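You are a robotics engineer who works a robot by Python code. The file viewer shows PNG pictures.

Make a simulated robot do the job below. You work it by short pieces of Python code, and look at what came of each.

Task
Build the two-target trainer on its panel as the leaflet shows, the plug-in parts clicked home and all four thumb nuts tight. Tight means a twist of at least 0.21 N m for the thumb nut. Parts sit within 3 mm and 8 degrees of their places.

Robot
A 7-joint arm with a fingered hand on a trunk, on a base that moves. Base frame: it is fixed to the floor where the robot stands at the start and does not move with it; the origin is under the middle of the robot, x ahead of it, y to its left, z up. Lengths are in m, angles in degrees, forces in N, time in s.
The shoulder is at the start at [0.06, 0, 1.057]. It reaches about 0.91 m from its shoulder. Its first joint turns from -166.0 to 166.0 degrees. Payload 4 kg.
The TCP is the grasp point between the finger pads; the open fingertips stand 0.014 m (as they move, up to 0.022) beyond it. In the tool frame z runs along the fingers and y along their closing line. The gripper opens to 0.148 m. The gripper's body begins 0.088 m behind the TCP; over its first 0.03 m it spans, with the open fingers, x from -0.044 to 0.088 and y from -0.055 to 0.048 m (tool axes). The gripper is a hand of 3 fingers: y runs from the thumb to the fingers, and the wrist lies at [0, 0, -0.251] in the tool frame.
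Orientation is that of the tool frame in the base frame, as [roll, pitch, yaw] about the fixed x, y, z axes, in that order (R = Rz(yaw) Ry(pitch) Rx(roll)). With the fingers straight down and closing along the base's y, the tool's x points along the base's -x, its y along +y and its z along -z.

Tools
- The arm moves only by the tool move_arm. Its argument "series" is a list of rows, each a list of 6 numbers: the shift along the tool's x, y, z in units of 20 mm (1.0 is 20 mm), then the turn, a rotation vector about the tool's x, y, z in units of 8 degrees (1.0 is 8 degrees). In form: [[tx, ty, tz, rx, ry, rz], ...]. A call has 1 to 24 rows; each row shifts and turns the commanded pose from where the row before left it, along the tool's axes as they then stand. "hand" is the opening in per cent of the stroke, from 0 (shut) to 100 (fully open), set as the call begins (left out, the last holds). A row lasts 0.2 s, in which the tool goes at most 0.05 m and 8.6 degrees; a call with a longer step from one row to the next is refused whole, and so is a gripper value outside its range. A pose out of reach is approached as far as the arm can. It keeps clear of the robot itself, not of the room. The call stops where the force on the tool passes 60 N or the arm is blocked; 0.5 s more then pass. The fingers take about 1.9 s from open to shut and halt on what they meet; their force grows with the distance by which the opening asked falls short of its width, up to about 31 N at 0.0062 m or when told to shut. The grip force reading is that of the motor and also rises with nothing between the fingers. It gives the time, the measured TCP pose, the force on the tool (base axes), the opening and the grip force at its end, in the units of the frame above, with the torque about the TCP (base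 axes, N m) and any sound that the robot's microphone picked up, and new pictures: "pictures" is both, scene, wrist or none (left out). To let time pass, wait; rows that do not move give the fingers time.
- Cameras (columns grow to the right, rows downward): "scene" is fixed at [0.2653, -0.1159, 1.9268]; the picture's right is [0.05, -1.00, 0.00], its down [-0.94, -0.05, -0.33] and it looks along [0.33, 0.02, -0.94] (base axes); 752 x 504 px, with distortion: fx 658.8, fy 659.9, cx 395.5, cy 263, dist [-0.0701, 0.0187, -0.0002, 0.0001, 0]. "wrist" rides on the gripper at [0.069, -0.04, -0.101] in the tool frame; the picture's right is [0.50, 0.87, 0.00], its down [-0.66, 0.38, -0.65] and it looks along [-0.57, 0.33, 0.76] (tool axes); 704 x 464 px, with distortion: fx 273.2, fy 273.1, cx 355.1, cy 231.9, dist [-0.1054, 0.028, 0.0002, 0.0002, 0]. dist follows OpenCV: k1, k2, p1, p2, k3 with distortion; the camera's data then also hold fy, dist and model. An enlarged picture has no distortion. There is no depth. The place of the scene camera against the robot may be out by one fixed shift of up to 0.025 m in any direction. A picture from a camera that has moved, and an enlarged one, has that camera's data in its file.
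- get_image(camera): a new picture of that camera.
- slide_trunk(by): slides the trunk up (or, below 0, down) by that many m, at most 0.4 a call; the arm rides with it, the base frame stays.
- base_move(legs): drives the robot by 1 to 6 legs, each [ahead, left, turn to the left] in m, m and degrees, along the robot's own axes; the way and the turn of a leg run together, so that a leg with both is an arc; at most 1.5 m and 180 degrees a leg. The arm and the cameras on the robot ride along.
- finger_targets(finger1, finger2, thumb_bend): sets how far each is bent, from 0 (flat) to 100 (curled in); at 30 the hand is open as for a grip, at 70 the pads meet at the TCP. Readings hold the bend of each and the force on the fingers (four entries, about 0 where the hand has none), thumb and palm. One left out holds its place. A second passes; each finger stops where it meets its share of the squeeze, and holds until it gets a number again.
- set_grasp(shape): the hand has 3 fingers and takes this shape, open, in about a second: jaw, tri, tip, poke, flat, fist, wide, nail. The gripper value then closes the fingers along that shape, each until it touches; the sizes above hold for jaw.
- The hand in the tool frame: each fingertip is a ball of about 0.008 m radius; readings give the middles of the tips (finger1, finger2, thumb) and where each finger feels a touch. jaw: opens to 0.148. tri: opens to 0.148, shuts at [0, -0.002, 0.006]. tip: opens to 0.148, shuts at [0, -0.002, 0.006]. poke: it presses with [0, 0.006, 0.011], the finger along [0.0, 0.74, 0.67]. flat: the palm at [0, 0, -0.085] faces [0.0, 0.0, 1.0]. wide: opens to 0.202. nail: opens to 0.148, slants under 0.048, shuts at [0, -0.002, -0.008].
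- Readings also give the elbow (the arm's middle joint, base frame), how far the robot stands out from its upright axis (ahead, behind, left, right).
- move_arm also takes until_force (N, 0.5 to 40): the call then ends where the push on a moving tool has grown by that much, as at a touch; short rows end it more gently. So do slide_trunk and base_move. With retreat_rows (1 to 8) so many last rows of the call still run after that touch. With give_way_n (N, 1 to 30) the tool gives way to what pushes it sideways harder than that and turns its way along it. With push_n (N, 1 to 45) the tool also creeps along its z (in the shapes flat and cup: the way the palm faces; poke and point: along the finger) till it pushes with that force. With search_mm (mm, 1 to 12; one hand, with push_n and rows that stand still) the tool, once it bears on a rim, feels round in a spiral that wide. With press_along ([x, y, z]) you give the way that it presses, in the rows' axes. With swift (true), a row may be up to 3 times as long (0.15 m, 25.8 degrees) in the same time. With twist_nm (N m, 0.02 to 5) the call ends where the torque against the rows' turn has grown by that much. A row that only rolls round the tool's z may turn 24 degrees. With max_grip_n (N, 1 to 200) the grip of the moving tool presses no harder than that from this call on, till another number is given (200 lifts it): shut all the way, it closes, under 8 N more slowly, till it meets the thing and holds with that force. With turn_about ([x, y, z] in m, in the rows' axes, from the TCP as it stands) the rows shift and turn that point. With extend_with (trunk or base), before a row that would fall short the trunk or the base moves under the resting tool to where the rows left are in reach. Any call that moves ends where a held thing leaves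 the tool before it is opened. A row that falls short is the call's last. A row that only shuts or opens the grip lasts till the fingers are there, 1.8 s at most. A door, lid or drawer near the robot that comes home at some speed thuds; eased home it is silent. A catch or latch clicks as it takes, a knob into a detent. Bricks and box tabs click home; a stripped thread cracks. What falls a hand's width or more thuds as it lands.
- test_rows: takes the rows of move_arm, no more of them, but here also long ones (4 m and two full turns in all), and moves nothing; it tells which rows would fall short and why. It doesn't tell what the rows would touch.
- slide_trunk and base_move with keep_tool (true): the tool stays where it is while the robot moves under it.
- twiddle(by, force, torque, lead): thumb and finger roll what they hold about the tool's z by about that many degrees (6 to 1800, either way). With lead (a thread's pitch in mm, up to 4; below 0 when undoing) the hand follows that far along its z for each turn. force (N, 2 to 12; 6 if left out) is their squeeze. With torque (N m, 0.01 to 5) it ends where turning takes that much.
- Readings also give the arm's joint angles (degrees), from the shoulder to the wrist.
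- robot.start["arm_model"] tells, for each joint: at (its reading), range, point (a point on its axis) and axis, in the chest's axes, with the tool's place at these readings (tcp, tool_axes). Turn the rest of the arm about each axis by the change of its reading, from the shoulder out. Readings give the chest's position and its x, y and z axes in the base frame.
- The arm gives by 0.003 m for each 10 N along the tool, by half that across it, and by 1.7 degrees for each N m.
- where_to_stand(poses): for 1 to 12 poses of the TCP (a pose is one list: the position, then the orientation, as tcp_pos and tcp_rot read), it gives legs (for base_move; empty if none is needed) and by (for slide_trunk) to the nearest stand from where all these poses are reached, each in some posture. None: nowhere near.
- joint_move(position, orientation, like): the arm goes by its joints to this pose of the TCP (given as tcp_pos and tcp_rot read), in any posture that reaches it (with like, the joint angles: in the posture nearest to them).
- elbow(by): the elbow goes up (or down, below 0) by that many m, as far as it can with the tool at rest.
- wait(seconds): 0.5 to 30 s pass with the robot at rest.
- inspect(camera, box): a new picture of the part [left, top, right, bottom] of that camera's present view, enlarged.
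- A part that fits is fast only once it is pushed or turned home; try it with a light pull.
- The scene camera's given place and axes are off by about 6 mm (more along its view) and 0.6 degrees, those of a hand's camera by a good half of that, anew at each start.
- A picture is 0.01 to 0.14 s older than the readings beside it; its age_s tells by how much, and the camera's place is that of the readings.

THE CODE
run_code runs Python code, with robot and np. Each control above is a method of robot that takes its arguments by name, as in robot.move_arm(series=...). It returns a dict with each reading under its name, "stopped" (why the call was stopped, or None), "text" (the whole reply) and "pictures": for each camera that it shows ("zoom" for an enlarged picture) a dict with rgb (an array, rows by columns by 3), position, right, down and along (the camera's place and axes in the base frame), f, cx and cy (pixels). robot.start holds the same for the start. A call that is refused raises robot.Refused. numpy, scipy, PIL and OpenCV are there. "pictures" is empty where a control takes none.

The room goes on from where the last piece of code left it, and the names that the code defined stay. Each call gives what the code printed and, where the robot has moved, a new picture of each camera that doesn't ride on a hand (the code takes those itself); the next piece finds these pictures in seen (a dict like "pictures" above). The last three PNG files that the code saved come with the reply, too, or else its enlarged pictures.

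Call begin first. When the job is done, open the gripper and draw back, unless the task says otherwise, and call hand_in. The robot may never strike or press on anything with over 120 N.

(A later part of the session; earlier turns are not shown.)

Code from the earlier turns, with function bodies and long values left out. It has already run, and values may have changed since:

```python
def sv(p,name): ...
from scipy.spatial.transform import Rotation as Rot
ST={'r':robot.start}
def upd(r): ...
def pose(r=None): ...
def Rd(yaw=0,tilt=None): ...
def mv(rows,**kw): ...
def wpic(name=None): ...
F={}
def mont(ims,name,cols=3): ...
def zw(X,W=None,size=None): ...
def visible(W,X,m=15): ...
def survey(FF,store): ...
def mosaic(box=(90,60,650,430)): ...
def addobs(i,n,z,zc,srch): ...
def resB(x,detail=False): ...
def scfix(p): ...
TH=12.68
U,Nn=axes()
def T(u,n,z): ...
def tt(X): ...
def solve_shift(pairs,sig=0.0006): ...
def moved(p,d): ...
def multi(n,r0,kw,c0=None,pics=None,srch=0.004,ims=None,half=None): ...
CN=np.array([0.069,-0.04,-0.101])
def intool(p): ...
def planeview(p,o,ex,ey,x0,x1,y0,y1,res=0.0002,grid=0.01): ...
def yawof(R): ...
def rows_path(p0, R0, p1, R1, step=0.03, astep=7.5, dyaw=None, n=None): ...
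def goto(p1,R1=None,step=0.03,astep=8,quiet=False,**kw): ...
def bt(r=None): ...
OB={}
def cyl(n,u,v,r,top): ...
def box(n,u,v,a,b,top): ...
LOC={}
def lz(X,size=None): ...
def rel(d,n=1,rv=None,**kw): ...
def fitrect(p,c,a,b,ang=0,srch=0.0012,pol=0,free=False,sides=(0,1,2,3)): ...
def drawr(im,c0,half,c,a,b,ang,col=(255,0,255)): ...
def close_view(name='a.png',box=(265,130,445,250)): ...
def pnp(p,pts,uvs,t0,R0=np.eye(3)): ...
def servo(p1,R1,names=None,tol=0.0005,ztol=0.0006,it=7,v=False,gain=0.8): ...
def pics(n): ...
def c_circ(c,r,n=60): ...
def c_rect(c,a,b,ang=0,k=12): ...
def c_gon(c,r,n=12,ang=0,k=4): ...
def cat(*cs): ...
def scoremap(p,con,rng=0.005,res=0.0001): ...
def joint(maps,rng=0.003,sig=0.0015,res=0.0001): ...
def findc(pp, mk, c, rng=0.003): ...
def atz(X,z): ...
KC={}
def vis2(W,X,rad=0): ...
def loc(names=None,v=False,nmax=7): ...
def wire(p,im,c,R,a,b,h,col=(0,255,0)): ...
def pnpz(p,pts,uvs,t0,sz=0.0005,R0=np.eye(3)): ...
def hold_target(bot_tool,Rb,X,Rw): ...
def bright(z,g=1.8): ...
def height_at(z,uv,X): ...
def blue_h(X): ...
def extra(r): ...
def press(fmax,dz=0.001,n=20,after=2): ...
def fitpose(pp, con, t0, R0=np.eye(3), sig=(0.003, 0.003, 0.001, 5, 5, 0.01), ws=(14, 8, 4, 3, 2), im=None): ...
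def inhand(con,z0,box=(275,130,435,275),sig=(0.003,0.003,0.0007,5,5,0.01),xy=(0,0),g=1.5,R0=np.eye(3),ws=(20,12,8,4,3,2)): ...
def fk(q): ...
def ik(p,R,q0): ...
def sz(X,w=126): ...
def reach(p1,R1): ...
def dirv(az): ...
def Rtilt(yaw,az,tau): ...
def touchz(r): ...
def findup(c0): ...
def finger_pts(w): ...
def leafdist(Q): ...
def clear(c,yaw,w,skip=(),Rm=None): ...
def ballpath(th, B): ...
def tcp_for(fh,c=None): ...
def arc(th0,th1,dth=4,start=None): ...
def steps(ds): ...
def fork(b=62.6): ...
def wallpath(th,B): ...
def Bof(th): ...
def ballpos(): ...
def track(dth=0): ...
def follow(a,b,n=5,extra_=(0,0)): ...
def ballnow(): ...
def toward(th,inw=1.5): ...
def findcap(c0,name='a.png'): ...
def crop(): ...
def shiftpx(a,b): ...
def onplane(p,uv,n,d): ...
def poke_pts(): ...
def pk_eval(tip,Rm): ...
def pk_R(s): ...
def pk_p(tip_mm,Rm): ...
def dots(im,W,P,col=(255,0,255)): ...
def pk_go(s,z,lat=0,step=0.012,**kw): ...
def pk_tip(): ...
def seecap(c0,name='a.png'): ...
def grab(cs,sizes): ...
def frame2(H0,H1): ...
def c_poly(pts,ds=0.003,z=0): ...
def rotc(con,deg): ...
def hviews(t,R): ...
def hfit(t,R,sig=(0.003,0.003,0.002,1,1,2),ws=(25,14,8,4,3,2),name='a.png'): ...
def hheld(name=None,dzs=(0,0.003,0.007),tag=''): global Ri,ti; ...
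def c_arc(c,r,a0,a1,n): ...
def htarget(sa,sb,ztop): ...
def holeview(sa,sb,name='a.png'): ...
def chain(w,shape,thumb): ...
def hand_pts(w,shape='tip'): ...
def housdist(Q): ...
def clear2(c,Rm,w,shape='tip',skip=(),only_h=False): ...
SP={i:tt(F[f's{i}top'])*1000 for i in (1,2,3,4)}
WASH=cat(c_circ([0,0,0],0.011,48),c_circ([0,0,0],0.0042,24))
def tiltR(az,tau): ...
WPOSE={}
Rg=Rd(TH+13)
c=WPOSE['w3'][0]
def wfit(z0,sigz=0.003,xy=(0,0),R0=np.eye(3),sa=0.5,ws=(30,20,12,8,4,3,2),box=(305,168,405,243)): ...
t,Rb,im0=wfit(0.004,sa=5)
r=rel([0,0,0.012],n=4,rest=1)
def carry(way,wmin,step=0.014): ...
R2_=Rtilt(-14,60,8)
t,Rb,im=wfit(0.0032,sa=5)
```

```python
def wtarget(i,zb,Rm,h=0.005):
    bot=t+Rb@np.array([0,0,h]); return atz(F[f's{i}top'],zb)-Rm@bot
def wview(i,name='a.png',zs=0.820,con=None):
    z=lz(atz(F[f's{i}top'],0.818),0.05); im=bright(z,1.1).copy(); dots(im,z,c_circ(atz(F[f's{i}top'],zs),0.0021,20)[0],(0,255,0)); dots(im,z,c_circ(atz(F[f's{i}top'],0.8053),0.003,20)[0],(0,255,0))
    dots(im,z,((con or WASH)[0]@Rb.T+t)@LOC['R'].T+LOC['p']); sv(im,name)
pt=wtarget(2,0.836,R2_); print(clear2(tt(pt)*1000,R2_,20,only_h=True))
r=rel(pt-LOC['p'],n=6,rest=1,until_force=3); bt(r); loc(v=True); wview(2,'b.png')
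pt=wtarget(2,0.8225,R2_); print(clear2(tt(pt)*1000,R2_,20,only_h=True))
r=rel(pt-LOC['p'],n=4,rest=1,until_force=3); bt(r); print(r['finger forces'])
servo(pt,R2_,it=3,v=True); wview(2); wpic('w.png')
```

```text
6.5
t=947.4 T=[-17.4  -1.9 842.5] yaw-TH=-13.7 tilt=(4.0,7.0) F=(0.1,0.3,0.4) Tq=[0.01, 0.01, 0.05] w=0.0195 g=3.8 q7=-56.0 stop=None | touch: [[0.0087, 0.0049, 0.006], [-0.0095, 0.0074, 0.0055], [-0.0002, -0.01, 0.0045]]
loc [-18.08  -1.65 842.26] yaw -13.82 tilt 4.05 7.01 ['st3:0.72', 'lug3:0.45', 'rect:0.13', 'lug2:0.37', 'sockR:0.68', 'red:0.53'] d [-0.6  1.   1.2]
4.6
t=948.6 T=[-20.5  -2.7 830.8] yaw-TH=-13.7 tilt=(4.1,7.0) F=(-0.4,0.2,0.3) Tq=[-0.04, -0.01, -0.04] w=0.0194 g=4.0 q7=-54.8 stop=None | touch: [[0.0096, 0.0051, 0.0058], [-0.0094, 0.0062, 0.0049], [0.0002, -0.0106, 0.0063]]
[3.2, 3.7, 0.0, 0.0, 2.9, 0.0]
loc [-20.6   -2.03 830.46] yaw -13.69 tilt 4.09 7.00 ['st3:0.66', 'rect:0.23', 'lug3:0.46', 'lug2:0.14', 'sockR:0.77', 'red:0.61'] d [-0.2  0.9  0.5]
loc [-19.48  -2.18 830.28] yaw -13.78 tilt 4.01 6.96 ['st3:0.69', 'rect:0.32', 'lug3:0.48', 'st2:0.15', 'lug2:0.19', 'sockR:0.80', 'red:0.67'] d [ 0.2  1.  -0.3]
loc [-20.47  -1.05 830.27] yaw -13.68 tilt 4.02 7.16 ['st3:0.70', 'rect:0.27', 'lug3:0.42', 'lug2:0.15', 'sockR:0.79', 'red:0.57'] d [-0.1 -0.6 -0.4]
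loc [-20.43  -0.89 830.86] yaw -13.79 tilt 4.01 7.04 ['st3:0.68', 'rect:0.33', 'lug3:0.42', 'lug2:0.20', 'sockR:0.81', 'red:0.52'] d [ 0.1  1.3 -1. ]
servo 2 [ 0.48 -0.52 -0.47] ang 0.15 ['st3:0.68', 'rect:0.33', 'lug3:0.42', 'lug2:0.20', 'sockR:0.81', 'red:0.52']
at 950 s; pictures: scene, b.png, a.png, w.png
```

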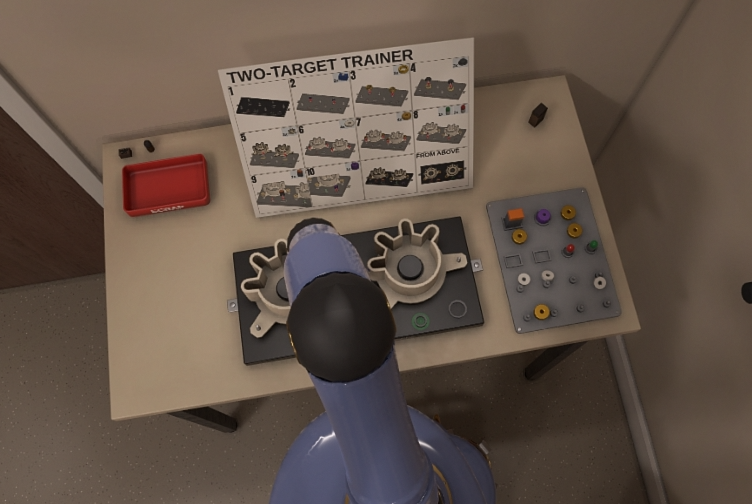

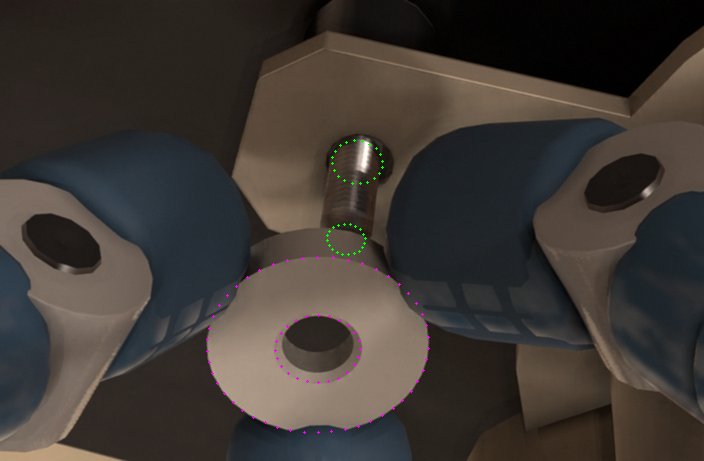

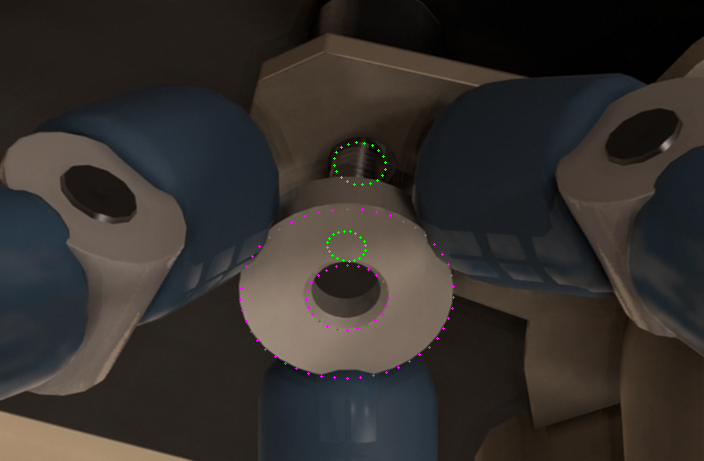

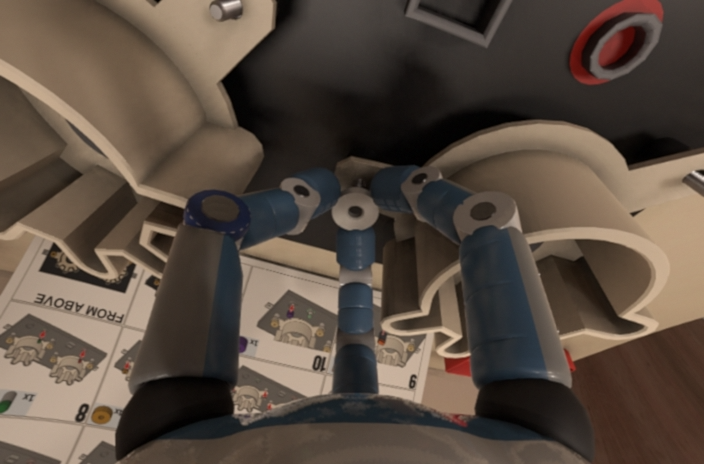

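```python
t,Rb,im=wfit(0.0032,sa=5)
f0=np.array(mv([[0]*6]*3)['mean force'])
for k in range(5):
    r=rel([0,0,-0.0016],rest=2); print(np.round(tt(r['tcp_pos'])*1000,1),np.round(np.array(r['mean force'])-f0,2),r['finger forces'],extra(r))
    if r['mean force'][2]-f0[2]>1.2: break
t,Rb,im=wfit(0.0032,sa=5); loc(v=True); wview(2); wpic('w.png')
```

```text
inhand [ 0.04 -0.1   2.89] [ 0.2 -0.9  0. ] 0.64
[-20.4  -1.5 828.9] [0.09 0.19 0.22] [2.7, 3.4, 0.0, 0.0, 2.9, 0.0] []
[-22.1  -0.9 828.9] [0.46 0.17 0.13] [2.8, 3.3, 0.0, 0.1, 3.0, 0.1] []
[-19.8  -1.2 826.6] [-0.12 -0.98  0.81] [3.0, 2.5, 0.0, 0.0, 3.2, 0.1] []
[-21.1  -0.8 824.8] [-0.12 -0.51  0.65] [3.3, 2.7, 0.0, 0.1, 3.3, 0.0] []
[-19.8  -0.8 823.6] [-0.07  0.2   2.66] [5.9, 3.3, 0.0, 0.0, 3.4, 0.1] []
inhand [-0.64  0.19  3.02] [ 2.5  2.1 -0. ] 0.64
loc [-19.93  -0.99 823.6 ] yaw -13.83 tilt 3.88 7.01 ['st3:0.56', 'rect:0.29', 'lug3:0.43', 'st2:0.31', 'lug2:0.15', 'sockR:0.77', 'red:0.57'] d [-0.3  0.5  0. ]
at 955 s; pictures: scene, a.png, w.png
```

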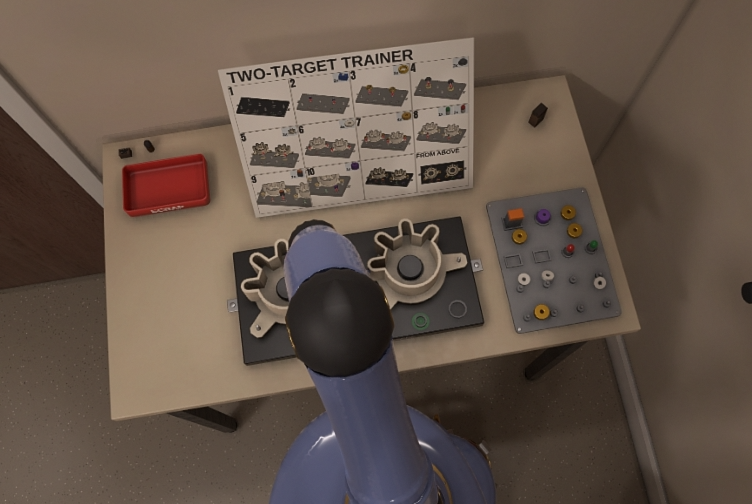

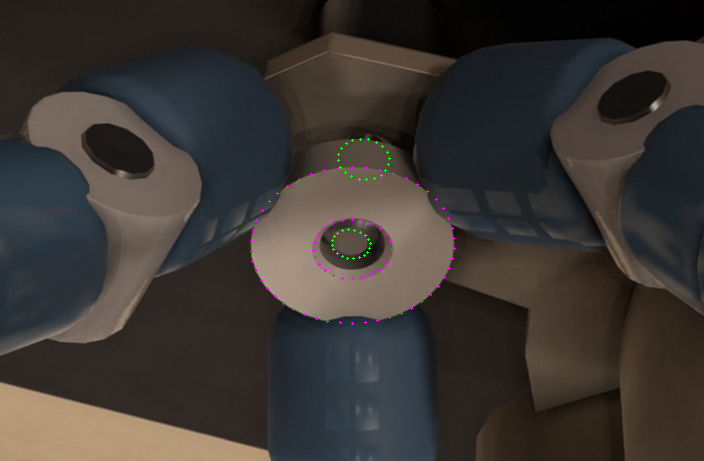

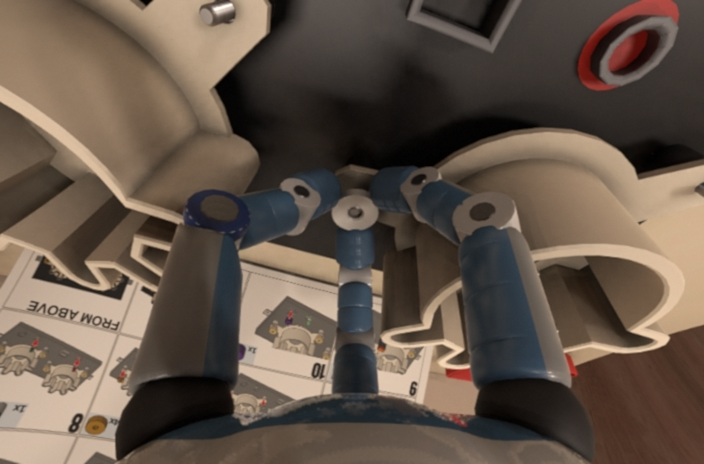

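```python
print('model clearance at touch',clear2(tt(LOC['p'])*1000,LOC['R'],19.5,only_h=True)); TOUCH1=(tt(LOC['p'])*1000,LOC['R'].copy())
r=rel([0,0,0.002],rest=2); print(r['mean force'],r['finger forces'])
r=mv([[0]*6]*4,hand=16.5); bt(r); print(r['finger forces'])
r=rel([0,0,0.045],n=5,rest=1); bt(r)
loc(v=True); z=lz(atz(F['s2top'],0.81),0.05); im=bright(z,1.1)
tw,Rw_,q=fitpose(z,c_circ([0,0,0],0.011,48),atz(F['s2top'],0.8103),sig=(0.001,0.001,0.003,4,4,0.01),im=im); print(tt(tw)*1000,Rot.from_matrix(Rw_).as_rotvec(degrees=True),q); sv(im,'a.png'); wpic('w.png')
```

```text
model clearance at touch 3.9
[0.29, 0.83, -0.28] [3.0, 3.8, 0.0, 0.0, 2.7, 0.0]
t=956.7 T=[-20.6  -3.3 825.7] yaw-TH=-13.7 tilt=(3.9,7.1) F=(0.9,-0.0,0.5) Tq=[0.01, -0.01, 0.0] w=0.0239 g=0.1 q7=-54.7 stop=None | mean force: [0.36, 0.03, -0.13]
[0.1, 0.0, 0.1, 0.1, 0.1, 0.0]
t=958.1 T=[-18.6  -1.9 871.2] yaw-TH=-13.7 tilt=(4.0,7.0) F=(0.5,-0.8,-0.3) Tq=[0.01, 0.01, 0.02] w=0.0242 g=0.1 q7=-57.4 stop=None
loc [-18.07  -1.81 870.56] yaw -13.84 tilt 4.07 7.07 ['st3:0.85', 'lug3:0.41', 'rect:0.26', 'st2:0.43', 'lug2:0.28', 'sockR:0.77', 'red:0.56', 'st1:0.50', 'lug1:0.46'] d [-0.1  0.4 -0.2]
[-19.8385   0.4151 810.8568] [-0.2229 -0.2268  0.    ] 1.0
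at 958 s; pictures: scene, a.png, w.png
```

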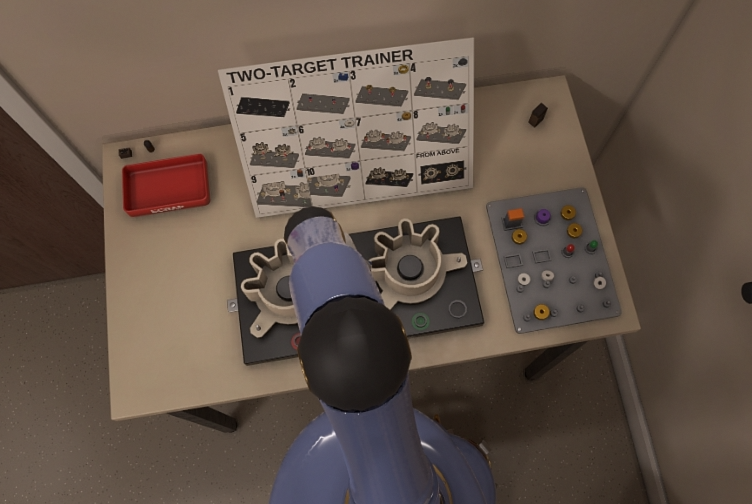

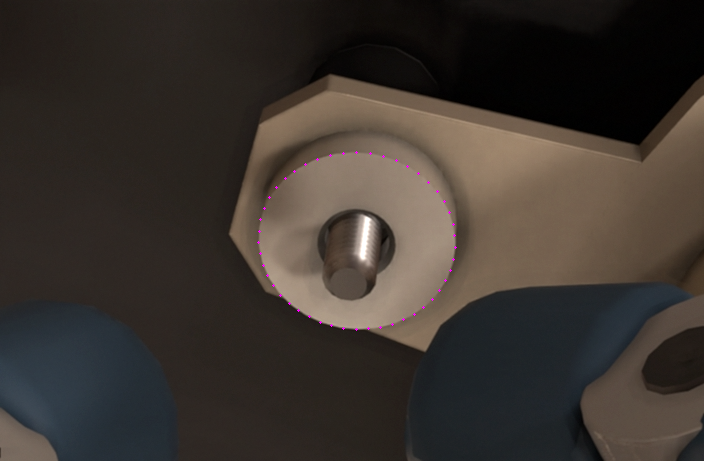

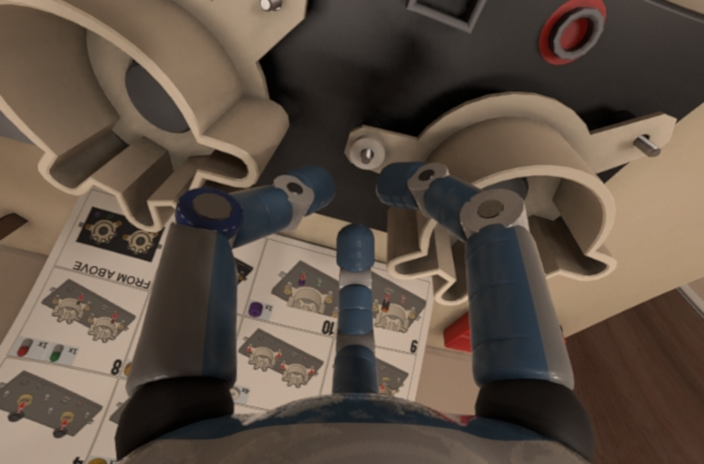

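```python
cw=tt(WPOSE['w1'][0])*1000
print([(y,clear2(np.r_[cw[:2],765],Rd(TH+y),32,'nail',skip=('w1','tray','table'))) for y in range(-81,-44,3)])
for i in (1,3,4):
    for tau in (0,5,8):
        best=[]
        for y in range(-28,8,2):
            for az in (range(0,360,15) if tau else [0]):
                Rm=Rtilt(y,az,tau); c=np.r_[SP[i][:2],817]
                best.append((clear2(c,Rm,26,'nail',only_h=True),y,az))
        print(i,tau,sorted(best,reverse=True)[:3])
goto(T(0.0,-0.06,0.90),Rd(TH-20),quiet=True); goto(T(0.3138,-0.0434,0.90),Rd(TH-63))
r=upd(robot.set_grasp(shape='nail')); r=mv([[0]*6]*4,hand=22); bt(r)
goto(T(0.3138,-0.0434,0.80),Rd(TH-63)); loc(v=True); wpic('w.png')
```

```text
[(-81, (-2.7, 'nutD')), (-78, (-2.9, 'nutD')), (-75, (-2.6, 'nutD')), (-72, (-2.0, 'nutD')), (-69, (-1.0, 'nutD')), (-66, (0.4, 'nutD')), (-63, (2.0, 'nutD')), (-60, (1.6, 'nest1')), (-57, (0.5, 'nest1')), (-54, (-0.5, 'nest1')), (-51, (-1.5, 'nest1')), (-48, (-2.4, 'nest1')), (-45, (-3.1, 'nest1'))]
1 0 [(2.8, -2, 0), (2.7, -4, 0), (0.8, 0, 0)]
1 5 [(6.1, -2, 90), (6.1, -2, 75), (5.9, -2, 105)]
1 8 [(7.7, -2, 75), (7.7, -4, 45), (7.6, -2, 60)]
3 0 [(3.5, -4, 0), (3.3, -2, 0), (1.5, -6, 0)]
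3 5 [(6.8, -4, 30), (6.7, -4, 45), (6.6, -2, 90)]
3 8 [(8.6, -4, 45), (8.4, -4, 30), (8.3, -2, 75)]
4 0 [(3.5, -12, 0), (1.8, -14, 0), (1.5, -10, 0)]
4 5 [(6.6, -12, 180), (6.4, -12, 165), (6.0, -12, 195)]
4 8 [(8.2, -12, 165), (8.1, -12, 180), (7.7, -12, 150)]
t=961.9 T=[311.1 -40.8 899.6] yaw-TH=-62.8 tilt=(-0.6,-0.1) F=(-0.3,-0.3,-0.7) Tq=[0.01, -0.05, 0.01] w=0.0242 g=0.0 q7=-75.3 stop=None
t=966.0 T=[311.  -40.8 899.7] yaw-TH=-62.8 tilt=(-0.4,0.0) F=(0.3,-0.2,0.0) Tq=[0.03, 0.04, 0.02] w=0.0317 g=0.1 q7=-75.3 stop=None | mean force: [0.07, -0.1, -0.02]
t=967.1 T=[316.1 -43.6 798.5] yaw-TH=-62.7 tilt=(0.0,-0.2) F=(-1.4,0.3,0.6) Tq=[0.01, 0.0, 0.05] w=0.032 g=0.0 q7=-78.1 stop=None
loc [317.84 -42.87 798.03] yaw -62.80 tilt 0.18 -0.12 ['w1:0.72', 'lug4:0.53', 'nest1:0.19', 'nest:0.23', 'scrBL:0.28', 'scrBR:0.13'] d [-0.1  0.5  0. ]
at 967 s; pictures: scene, w.png
```

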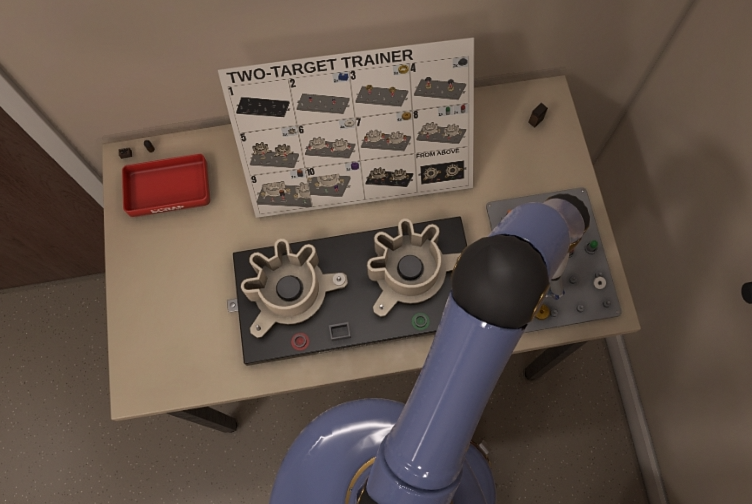

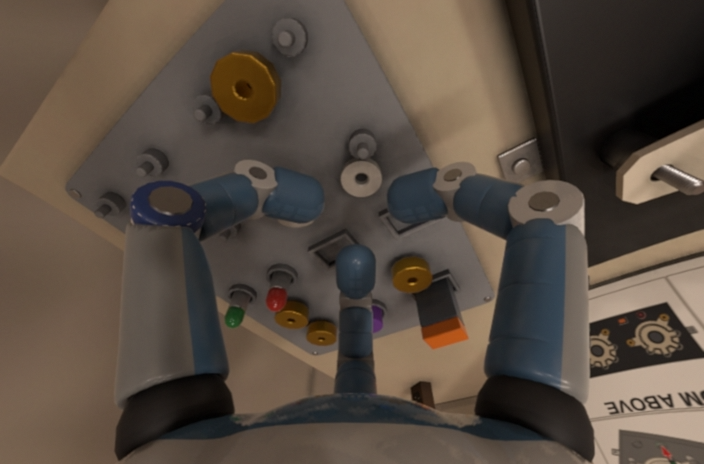

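```python
Rg=Rd(TH-61.5)
rel(atz(WPOSE['w1'][0],0.779)-LOC['p'],n=3,rv=Rot.from_matrix(Rg@LOC['R'].T).as_rotvec(),rest=1)
BX=(305,170,405,260)
for zt in (0.004,0.000):
    p,R=pose(); t,Rb,im=wfit(p[2]-0.7688,box=BX)
    r=rel(R@(t-np.array([0,0,zt])),n=2,rest=2); print(np.round(tt(r['tcp_pos'])*1000,1),r['mean force'])
t,Rb,im0=wfit(0.0,box=BX)
for k in range(8):
    r=rel([0,0,-0.001],rest=2); print(np.round(tt(r['tcp_pos'])*1000,1),r['mean force'],r['finger forces'],r.get('touch'))
    if r['mean force'][2]>2: break
t,Rb,im=wfit(-0.004,box=BX); mont([im0,im],'a.png'); wpic('w.png')
```

```text
inhand [-0.12  0.18  8.42] [-0.   0.1 -0. ] 0.72
[311.9 -43.8 774.8] [0.38, 0.39, -0.14]
inhand [0.27 0.05 4.44] [-0.1  0.1  0. ] 0.74
[313.1 -44.1 770.3] [0.0, 0.06, 0.05]
inhand [0.31 0.05 0.48] [-0.   0.2 -0. ] 0.74
[312.8 -44.4 768.7] [0.38, -0.11, -0.21] [0.0, 0.0, 0.0, 0.0, 0.0, 0.1] None
[312.2 -44.2 766.9] [0.03, -0.12, -0.11] [0.1, 0.0, 0.1, 0.0, 0.0, 0.0] None
[312.4 -44.1 766.7] [-0.18, 0.0, 0.27] [0.0, 0.0, 0.1, 0.1, 0.0, 0.1] None
[311.7 -44.1 765.7] [0.52, 0.05, 0.25] [0.0, 0.1, 0.1, 0.1, 0.0, 0.0] None
[311.9 -44.1 765.7] [-0.22, 0.26, 0.18] [0.0, 0.1, 0.0, 0.1, 0.0, 0.0] None
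[312.3 -43.7 766.1] [0.46, -0.46, 2.34] [0.4, 1.7, 0.1, 0.0, 0.1, 0.1] [[0.0171, 0.0083, 0.0], [-0.0171, 0.0114, 0.0], None]
inhand [-0.51 -0.98 -4.4 ] [-0.   0.2  0. ] 0.72
at 974 s; pictures: scene, a.png, w.png
```

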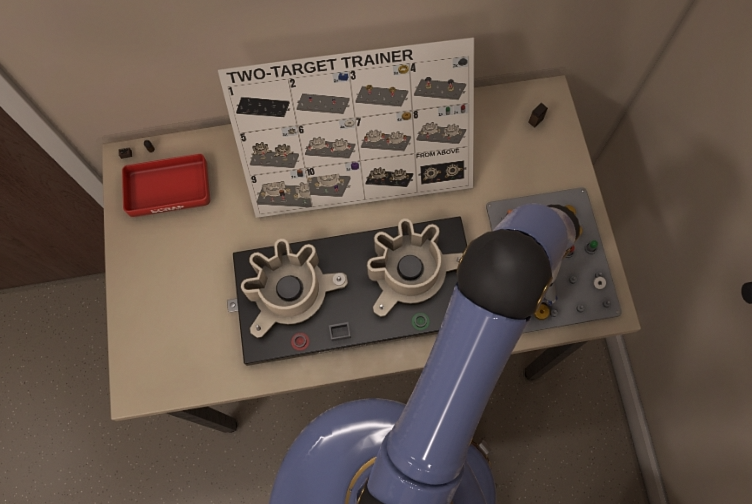

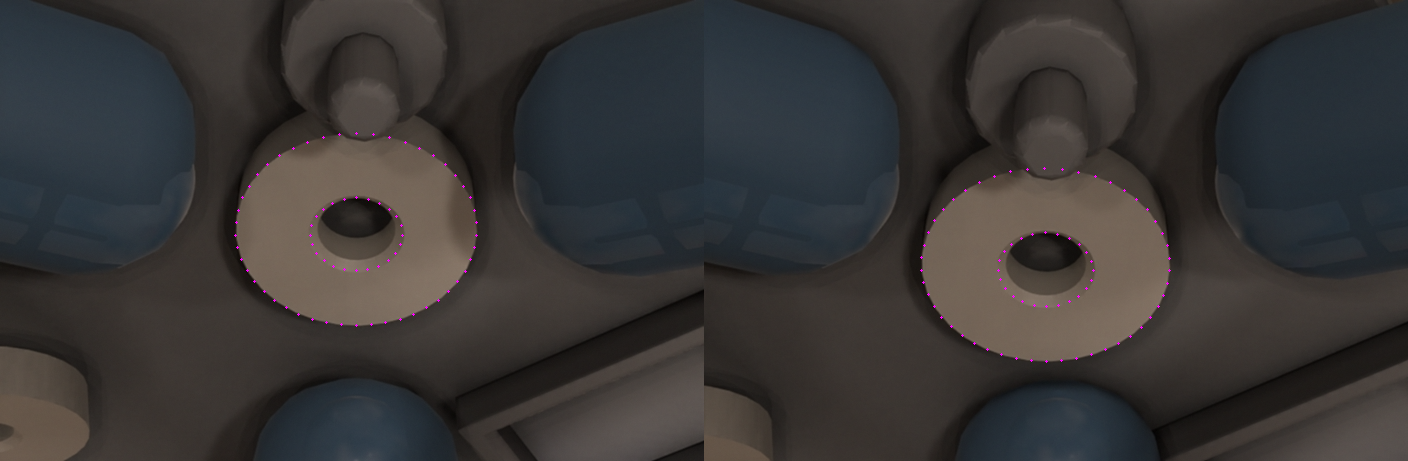

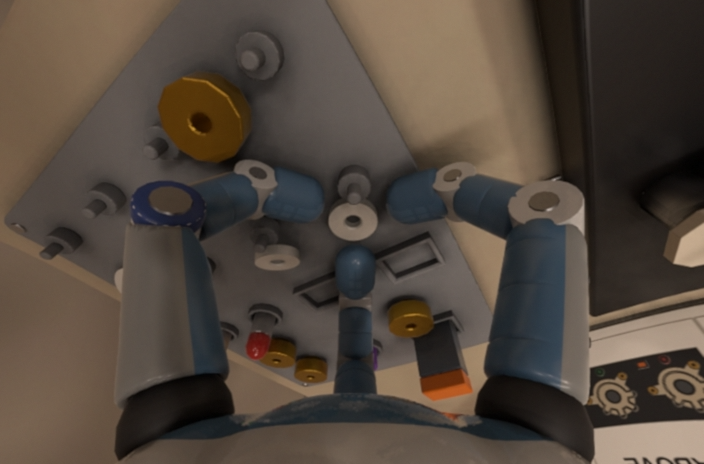

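```python
KC.pop('w1')
r=mv([[0]*6]*3,hand=0,max_grip_n=5,push_n=3); bt(r); print(r['finger forces'],r['fingertips'])
t,Rb,im0=wfit(-0.0045,box=BX,sa=5)
r=rel([0,0,0.016],n=3,rest=1); bt(r); print(r['finger forces'])
t,Rb,im=wfit(-0.0045,box=BX,sa=5); mont([im0,im],'a.png'); wpic('w.png')
```

```text
t=975.5 T=[311.8 -43.5 765.7] yaw-TH=-62.0 tilt=(0.1,-0.2) F=(-0.6,0.5,2.1) Tq=[0.0, 0.01, 0.0] w=0.0193 g=5.1 q7=-78.9 stop=None | mean force: [0.28, -0.13, 2.75] | touch: [[0.0104, 0.0047, -0.0067], [-0.0098, 0.0062, -0.005], [0.0001, -0.0114, -0.0063]]
[2.6, 2.7, 0.0, 0.1, 1.8, 0.0] [[0.0142, 0.0075, -0.009], [-0.0146, 0.0077, -0.0092], [-0.0006, -0.017, -0.01]]
inhand [-0.15 -0.26 -3.97] [2.5 0.4 0. ] 0.56
t=976.6 T=[313.2 -43.  781.7] yaw-TH=-62.0 tilt=(0.1,-0.2) F=(-0.2,-0.3,0.1) Tq=[0.0, -0.01, 0.04] w=0.0181 g=4.7 q7=-78.6 stop=None | touch: [[0.0086, 0.0051, -0.0019], [-0.0089, 0.0046, -0.0021], [0.0004, -0.0117, -0.0022]]
[2.6, 2.4, 0.0, 0.1, 2.5, 0.0]
inhand [ 0.26 -1.15 -2.27] [ 1.4  0.4 -0. ] 0.46
at 977 s; pictures: scene, a.png, w.png
```

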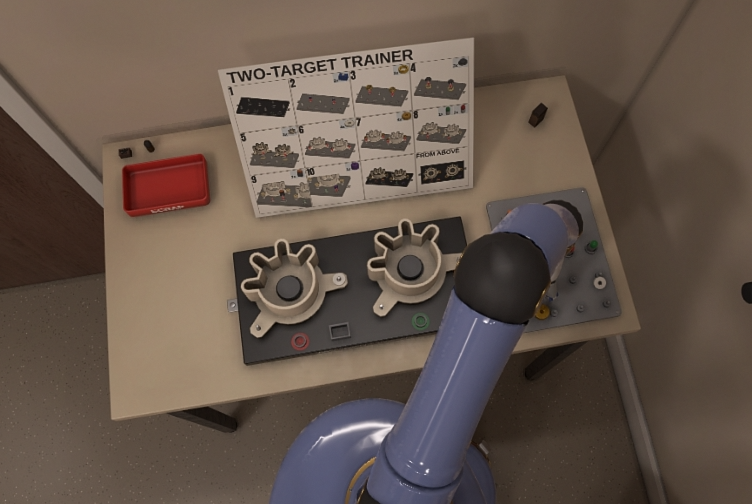

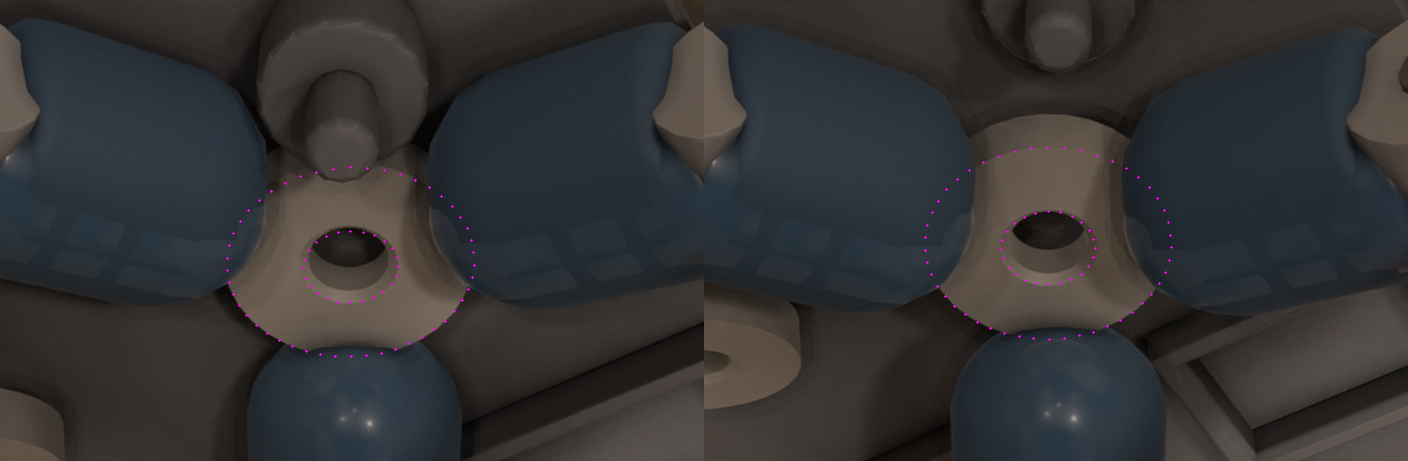

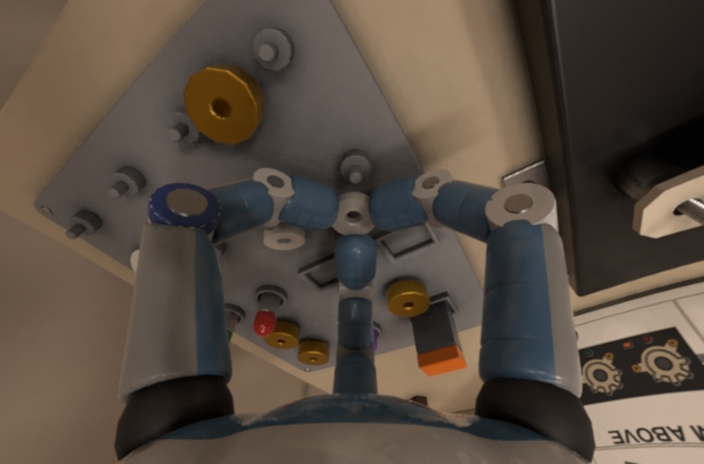

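```python
OB.pop('w1')
r=carry([(312,-44,800,-55)],0.016,step=0.008); t,Rb,im0=wfit(t[2],box=BX,sa=5,xy=t[:2])
r=carry([(305,-40,820,-35),(285,-30,835,-20)],0.016,step=0.008); t,Rb,im=wfit(t[2],box=BX,sa=5,xy=t[:2]); mont([im0,im],'b.png')
R4_=Rtilt(-12,172,7)
for w_ in [(250,-15,838),(220,-5,838),(196,0,836),(196,0,816)]: print(clear2(np.array(w_,float),R4_,20,'nail'))
```

```text
t=977.7 T=[310.5 -44.3 798.6] yaw-TH=-54.9 tilt=(-0.3,0.0) F=(0.7,-0.4,-0.5) Tq=[0.02, 0.01, 0.01] w=0.0181 g=5.0 q7=-83.9 stop=None | touch: [[0.009, 0.0052, -0.0017], [-0.0084, 0.0049, -0.0032], [0.0001, -0.0118, -0.0017]]
inhand [ 0.51 -1.1  -2.47] [ 2.7  0.  -0. ] 0.51
t=980.4 T=[283.3 -28.7 836.1] yaw-TH=-20.3 tilt=(0.2,0.2) F=(0.2,-0.6,0.3) Tq=[0.02, 0.04, -0.02] w=0.0186 g=4.7 q7=-106.6 stop=None | touch: [[0.0088, 0.004, -0.0017], [-0.0097, 0.0039, -0.0015], [0.0, -0.0121, -0.0023]]
inhand [-2.17 -0.07  1.7 ] [-6. -1.  0.] 0.43
(45.3, 'stud4')
(25.1, 'stud4')
(9.0, 'housing')
(6.6, 'stud4')
at 980 s; pictures: scene, b.png
```

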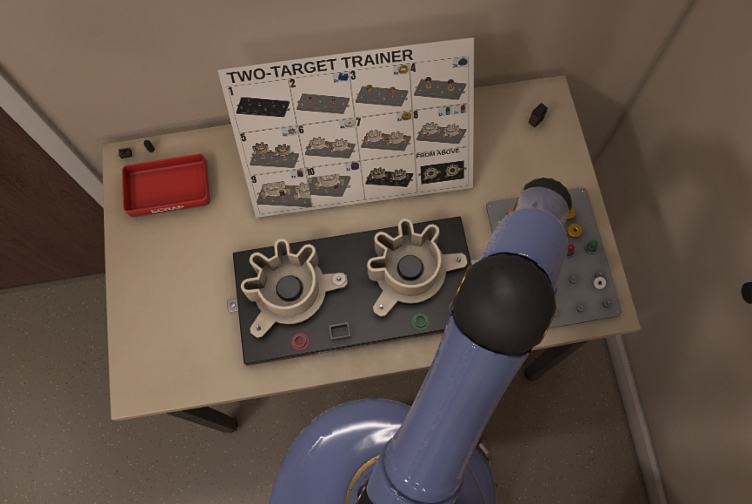

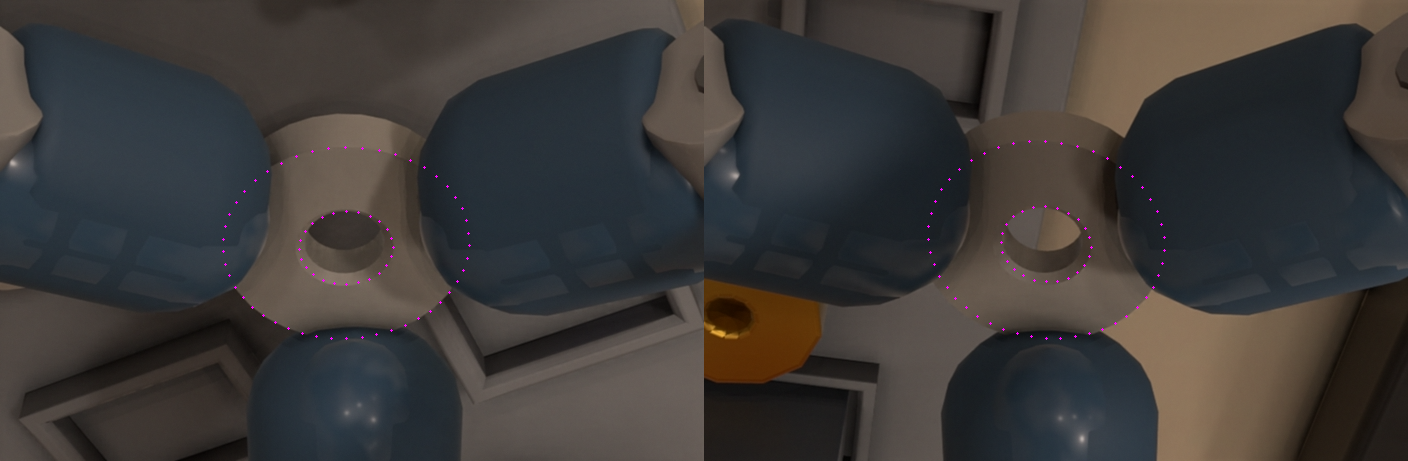

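```python
r=carry([(250,-15,836,-14),(220,-5,834,R4_),(196.5,0,832,R4_)],0.016,step=0.008)
t,Rb,im=wfit(-0.0022,sigz=0.0003,box=BX,sa=4,xy=(0,-0.001)); sv(im,'b.png'); loc(v=True); wview(4); wpic('w.png')
```

```text
t=984.4 T=[196.3   0.8 833.5] yaw-TH=-12.0 tilt=(-6.8,1.0) F=(1.1,-0.4,-0.2) Tq=[0.01, 0.02, 0.03] w=0.0164 g=4.6 q7=-109.4 stop=None | touch: [[0.0103, 0.0048, -0.0021], [-0.0086, 0.0051, -0.0007], [0.0, -0.0113, -0.0003]]
inhand [ 1.12 -0.81 -2.09] [ 5.7 -0.9 -0. ] 0.54
loc [196.84   1.59 832.61] yaw -11.96 tilt -6.93 1.02 ['lug4:0.27', 'buzz:0.39', 'sockG:0.70', 'nest1:0.65', 'green:0.55', 'nest:0.45', 'st3:0.68', 'lug3:0.71', 'pu:0.73'] d [ 0.7  0.1 -0.2]
at 984 s; pictures: scene, b.png, a.png, w.png
```

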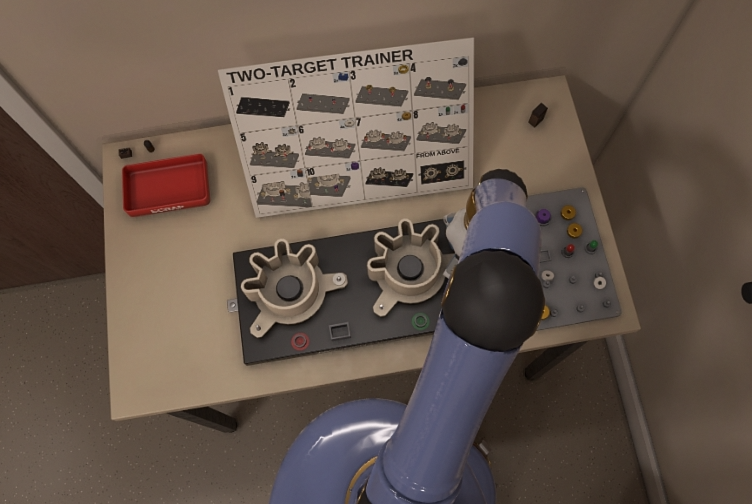

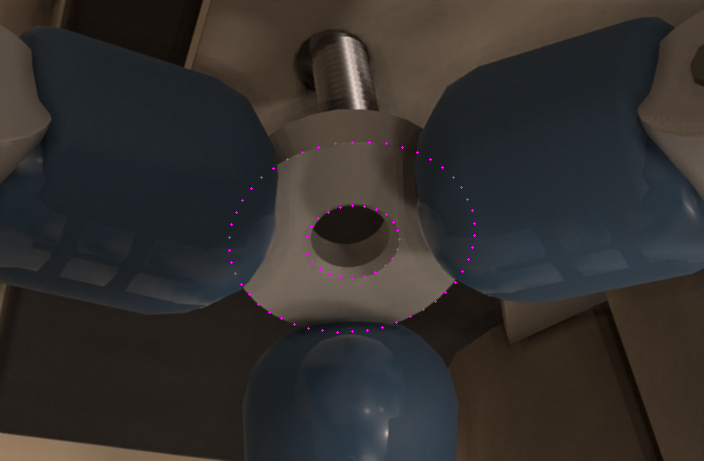

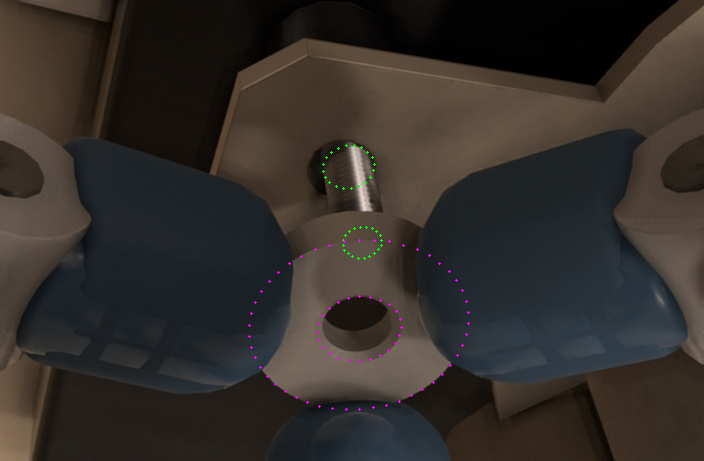

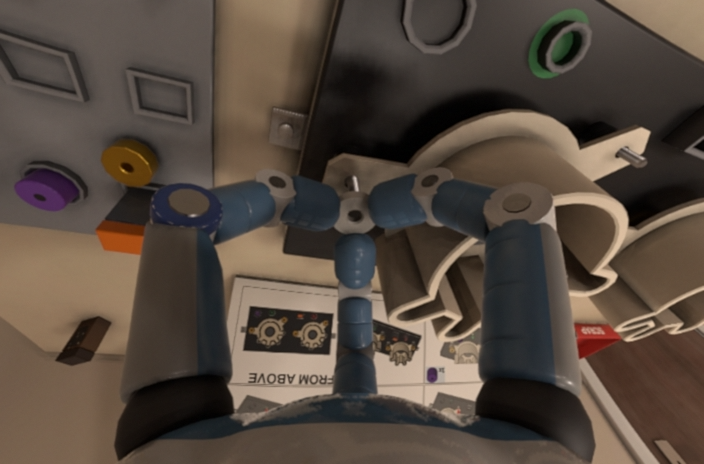

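```python
print(ST['r']['fingertips'])
cam=CN; v=t-cam; s=(-0.0007-cam[2])/v[2]; t=cam+s*v; print(t)
pt=wtarget(4,0.8222,R4_)
r=rel(pt-LOC['p'],n=3,rest=1); bt(r)
loc(v=True); e=pt-LOC['p']; print(np.round([e@U,e@Nn,e[2]],4)); wview(4,'b.png')
if np.linalg.norm(e[:2])>0.0006: rel([e[0]*0.8,e[1]*0.8,0],rest=1)
f0=np.array(mv([[0]*6]*2)['mean force'])
for k in range(4):
    r=rel([0,0,-0.0018],rest=2); print(np.round(tt(r['tcp_pos'])*1000,1),np.round(np.array(r['mean force'])-f0,2),r['finger forces'],r['width'],extra(r))
    if r['mean force'][2]-f0[2]>1.2: break
loc(v=True); wview(4)
```

```text
[[0.0139, 0.0074, -0.0074], [-0.0141, 0.0074, -0.008], [-0.0011, -0.0161, -0.0092]]
[ 0.0002 -0.0003 -0.0007]
t=985.5 T=[193.7   1.4 827.6] yaw-TH=-11.9 tilt=(-7.0,1.0) F=(0.3,0.3,0.6) Tq=[0.03, -0.01, 0.01] w=0.0161 g=4.6 q7=-109.3 stop=None | touch: [[0.0101, 0.0048, -0.0011], [-0.0088, 0.0045, -0.0006], [-0.0005, -0.0107, -0.0016]]
loc [194.78   0.54 826.95] yaw -11.98 tilt -7.11 1.01 ['lug4:0.27', 'buzz:0.22', 'sockG:0.66', 'nest1:0.42', 'green:0.49', 'nest:0.27', 'st3:0.68', 'lug3:0.67', 'pu:0.15'] d [-0.4 -0.3  0.9]
[ 0.0008 -0.0004 -0.0004]
[193.1  -0.6 824.7] [ 0.05 -0.38 -0.35] [4.9, 3.8, 0.1, 0.1, 3.7, 0.0] 0.0161 []
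[193.5  -0.4 821.6] [ 0.7  -0.02  0.21] [4.9, 4.2, 0.1, 0.0, 3.4, 0.0] 0.0161 []
[193.6   1.3 820.9] [ 0.42 -0.31 -0.19] [4.3, 3.9, 0.0, 0.0, 3.3, 0.0] 0.0161 []
[194.2   0.5 819.5] [ 0.   -0.29  0.42] [3.8, 4.5, 0.0, 0.0, 3.8, 0.0] 0.0165 []
loc [195.16   0.56 819.48] yaw -11.95 tilt -7.05 0.98 ['st4:0.13', 'buzz:0.36', 'lug4:0.21', 'sockG:0.70', 'nest1:0.56', 'green:0.53', 'nest:0.26', 'st3:0.64', 'lug3:0.66', 'pu:0.37'] d [0.9 0.1 0.4]
at 990 s; pictures: scene, b.png, a.png
```

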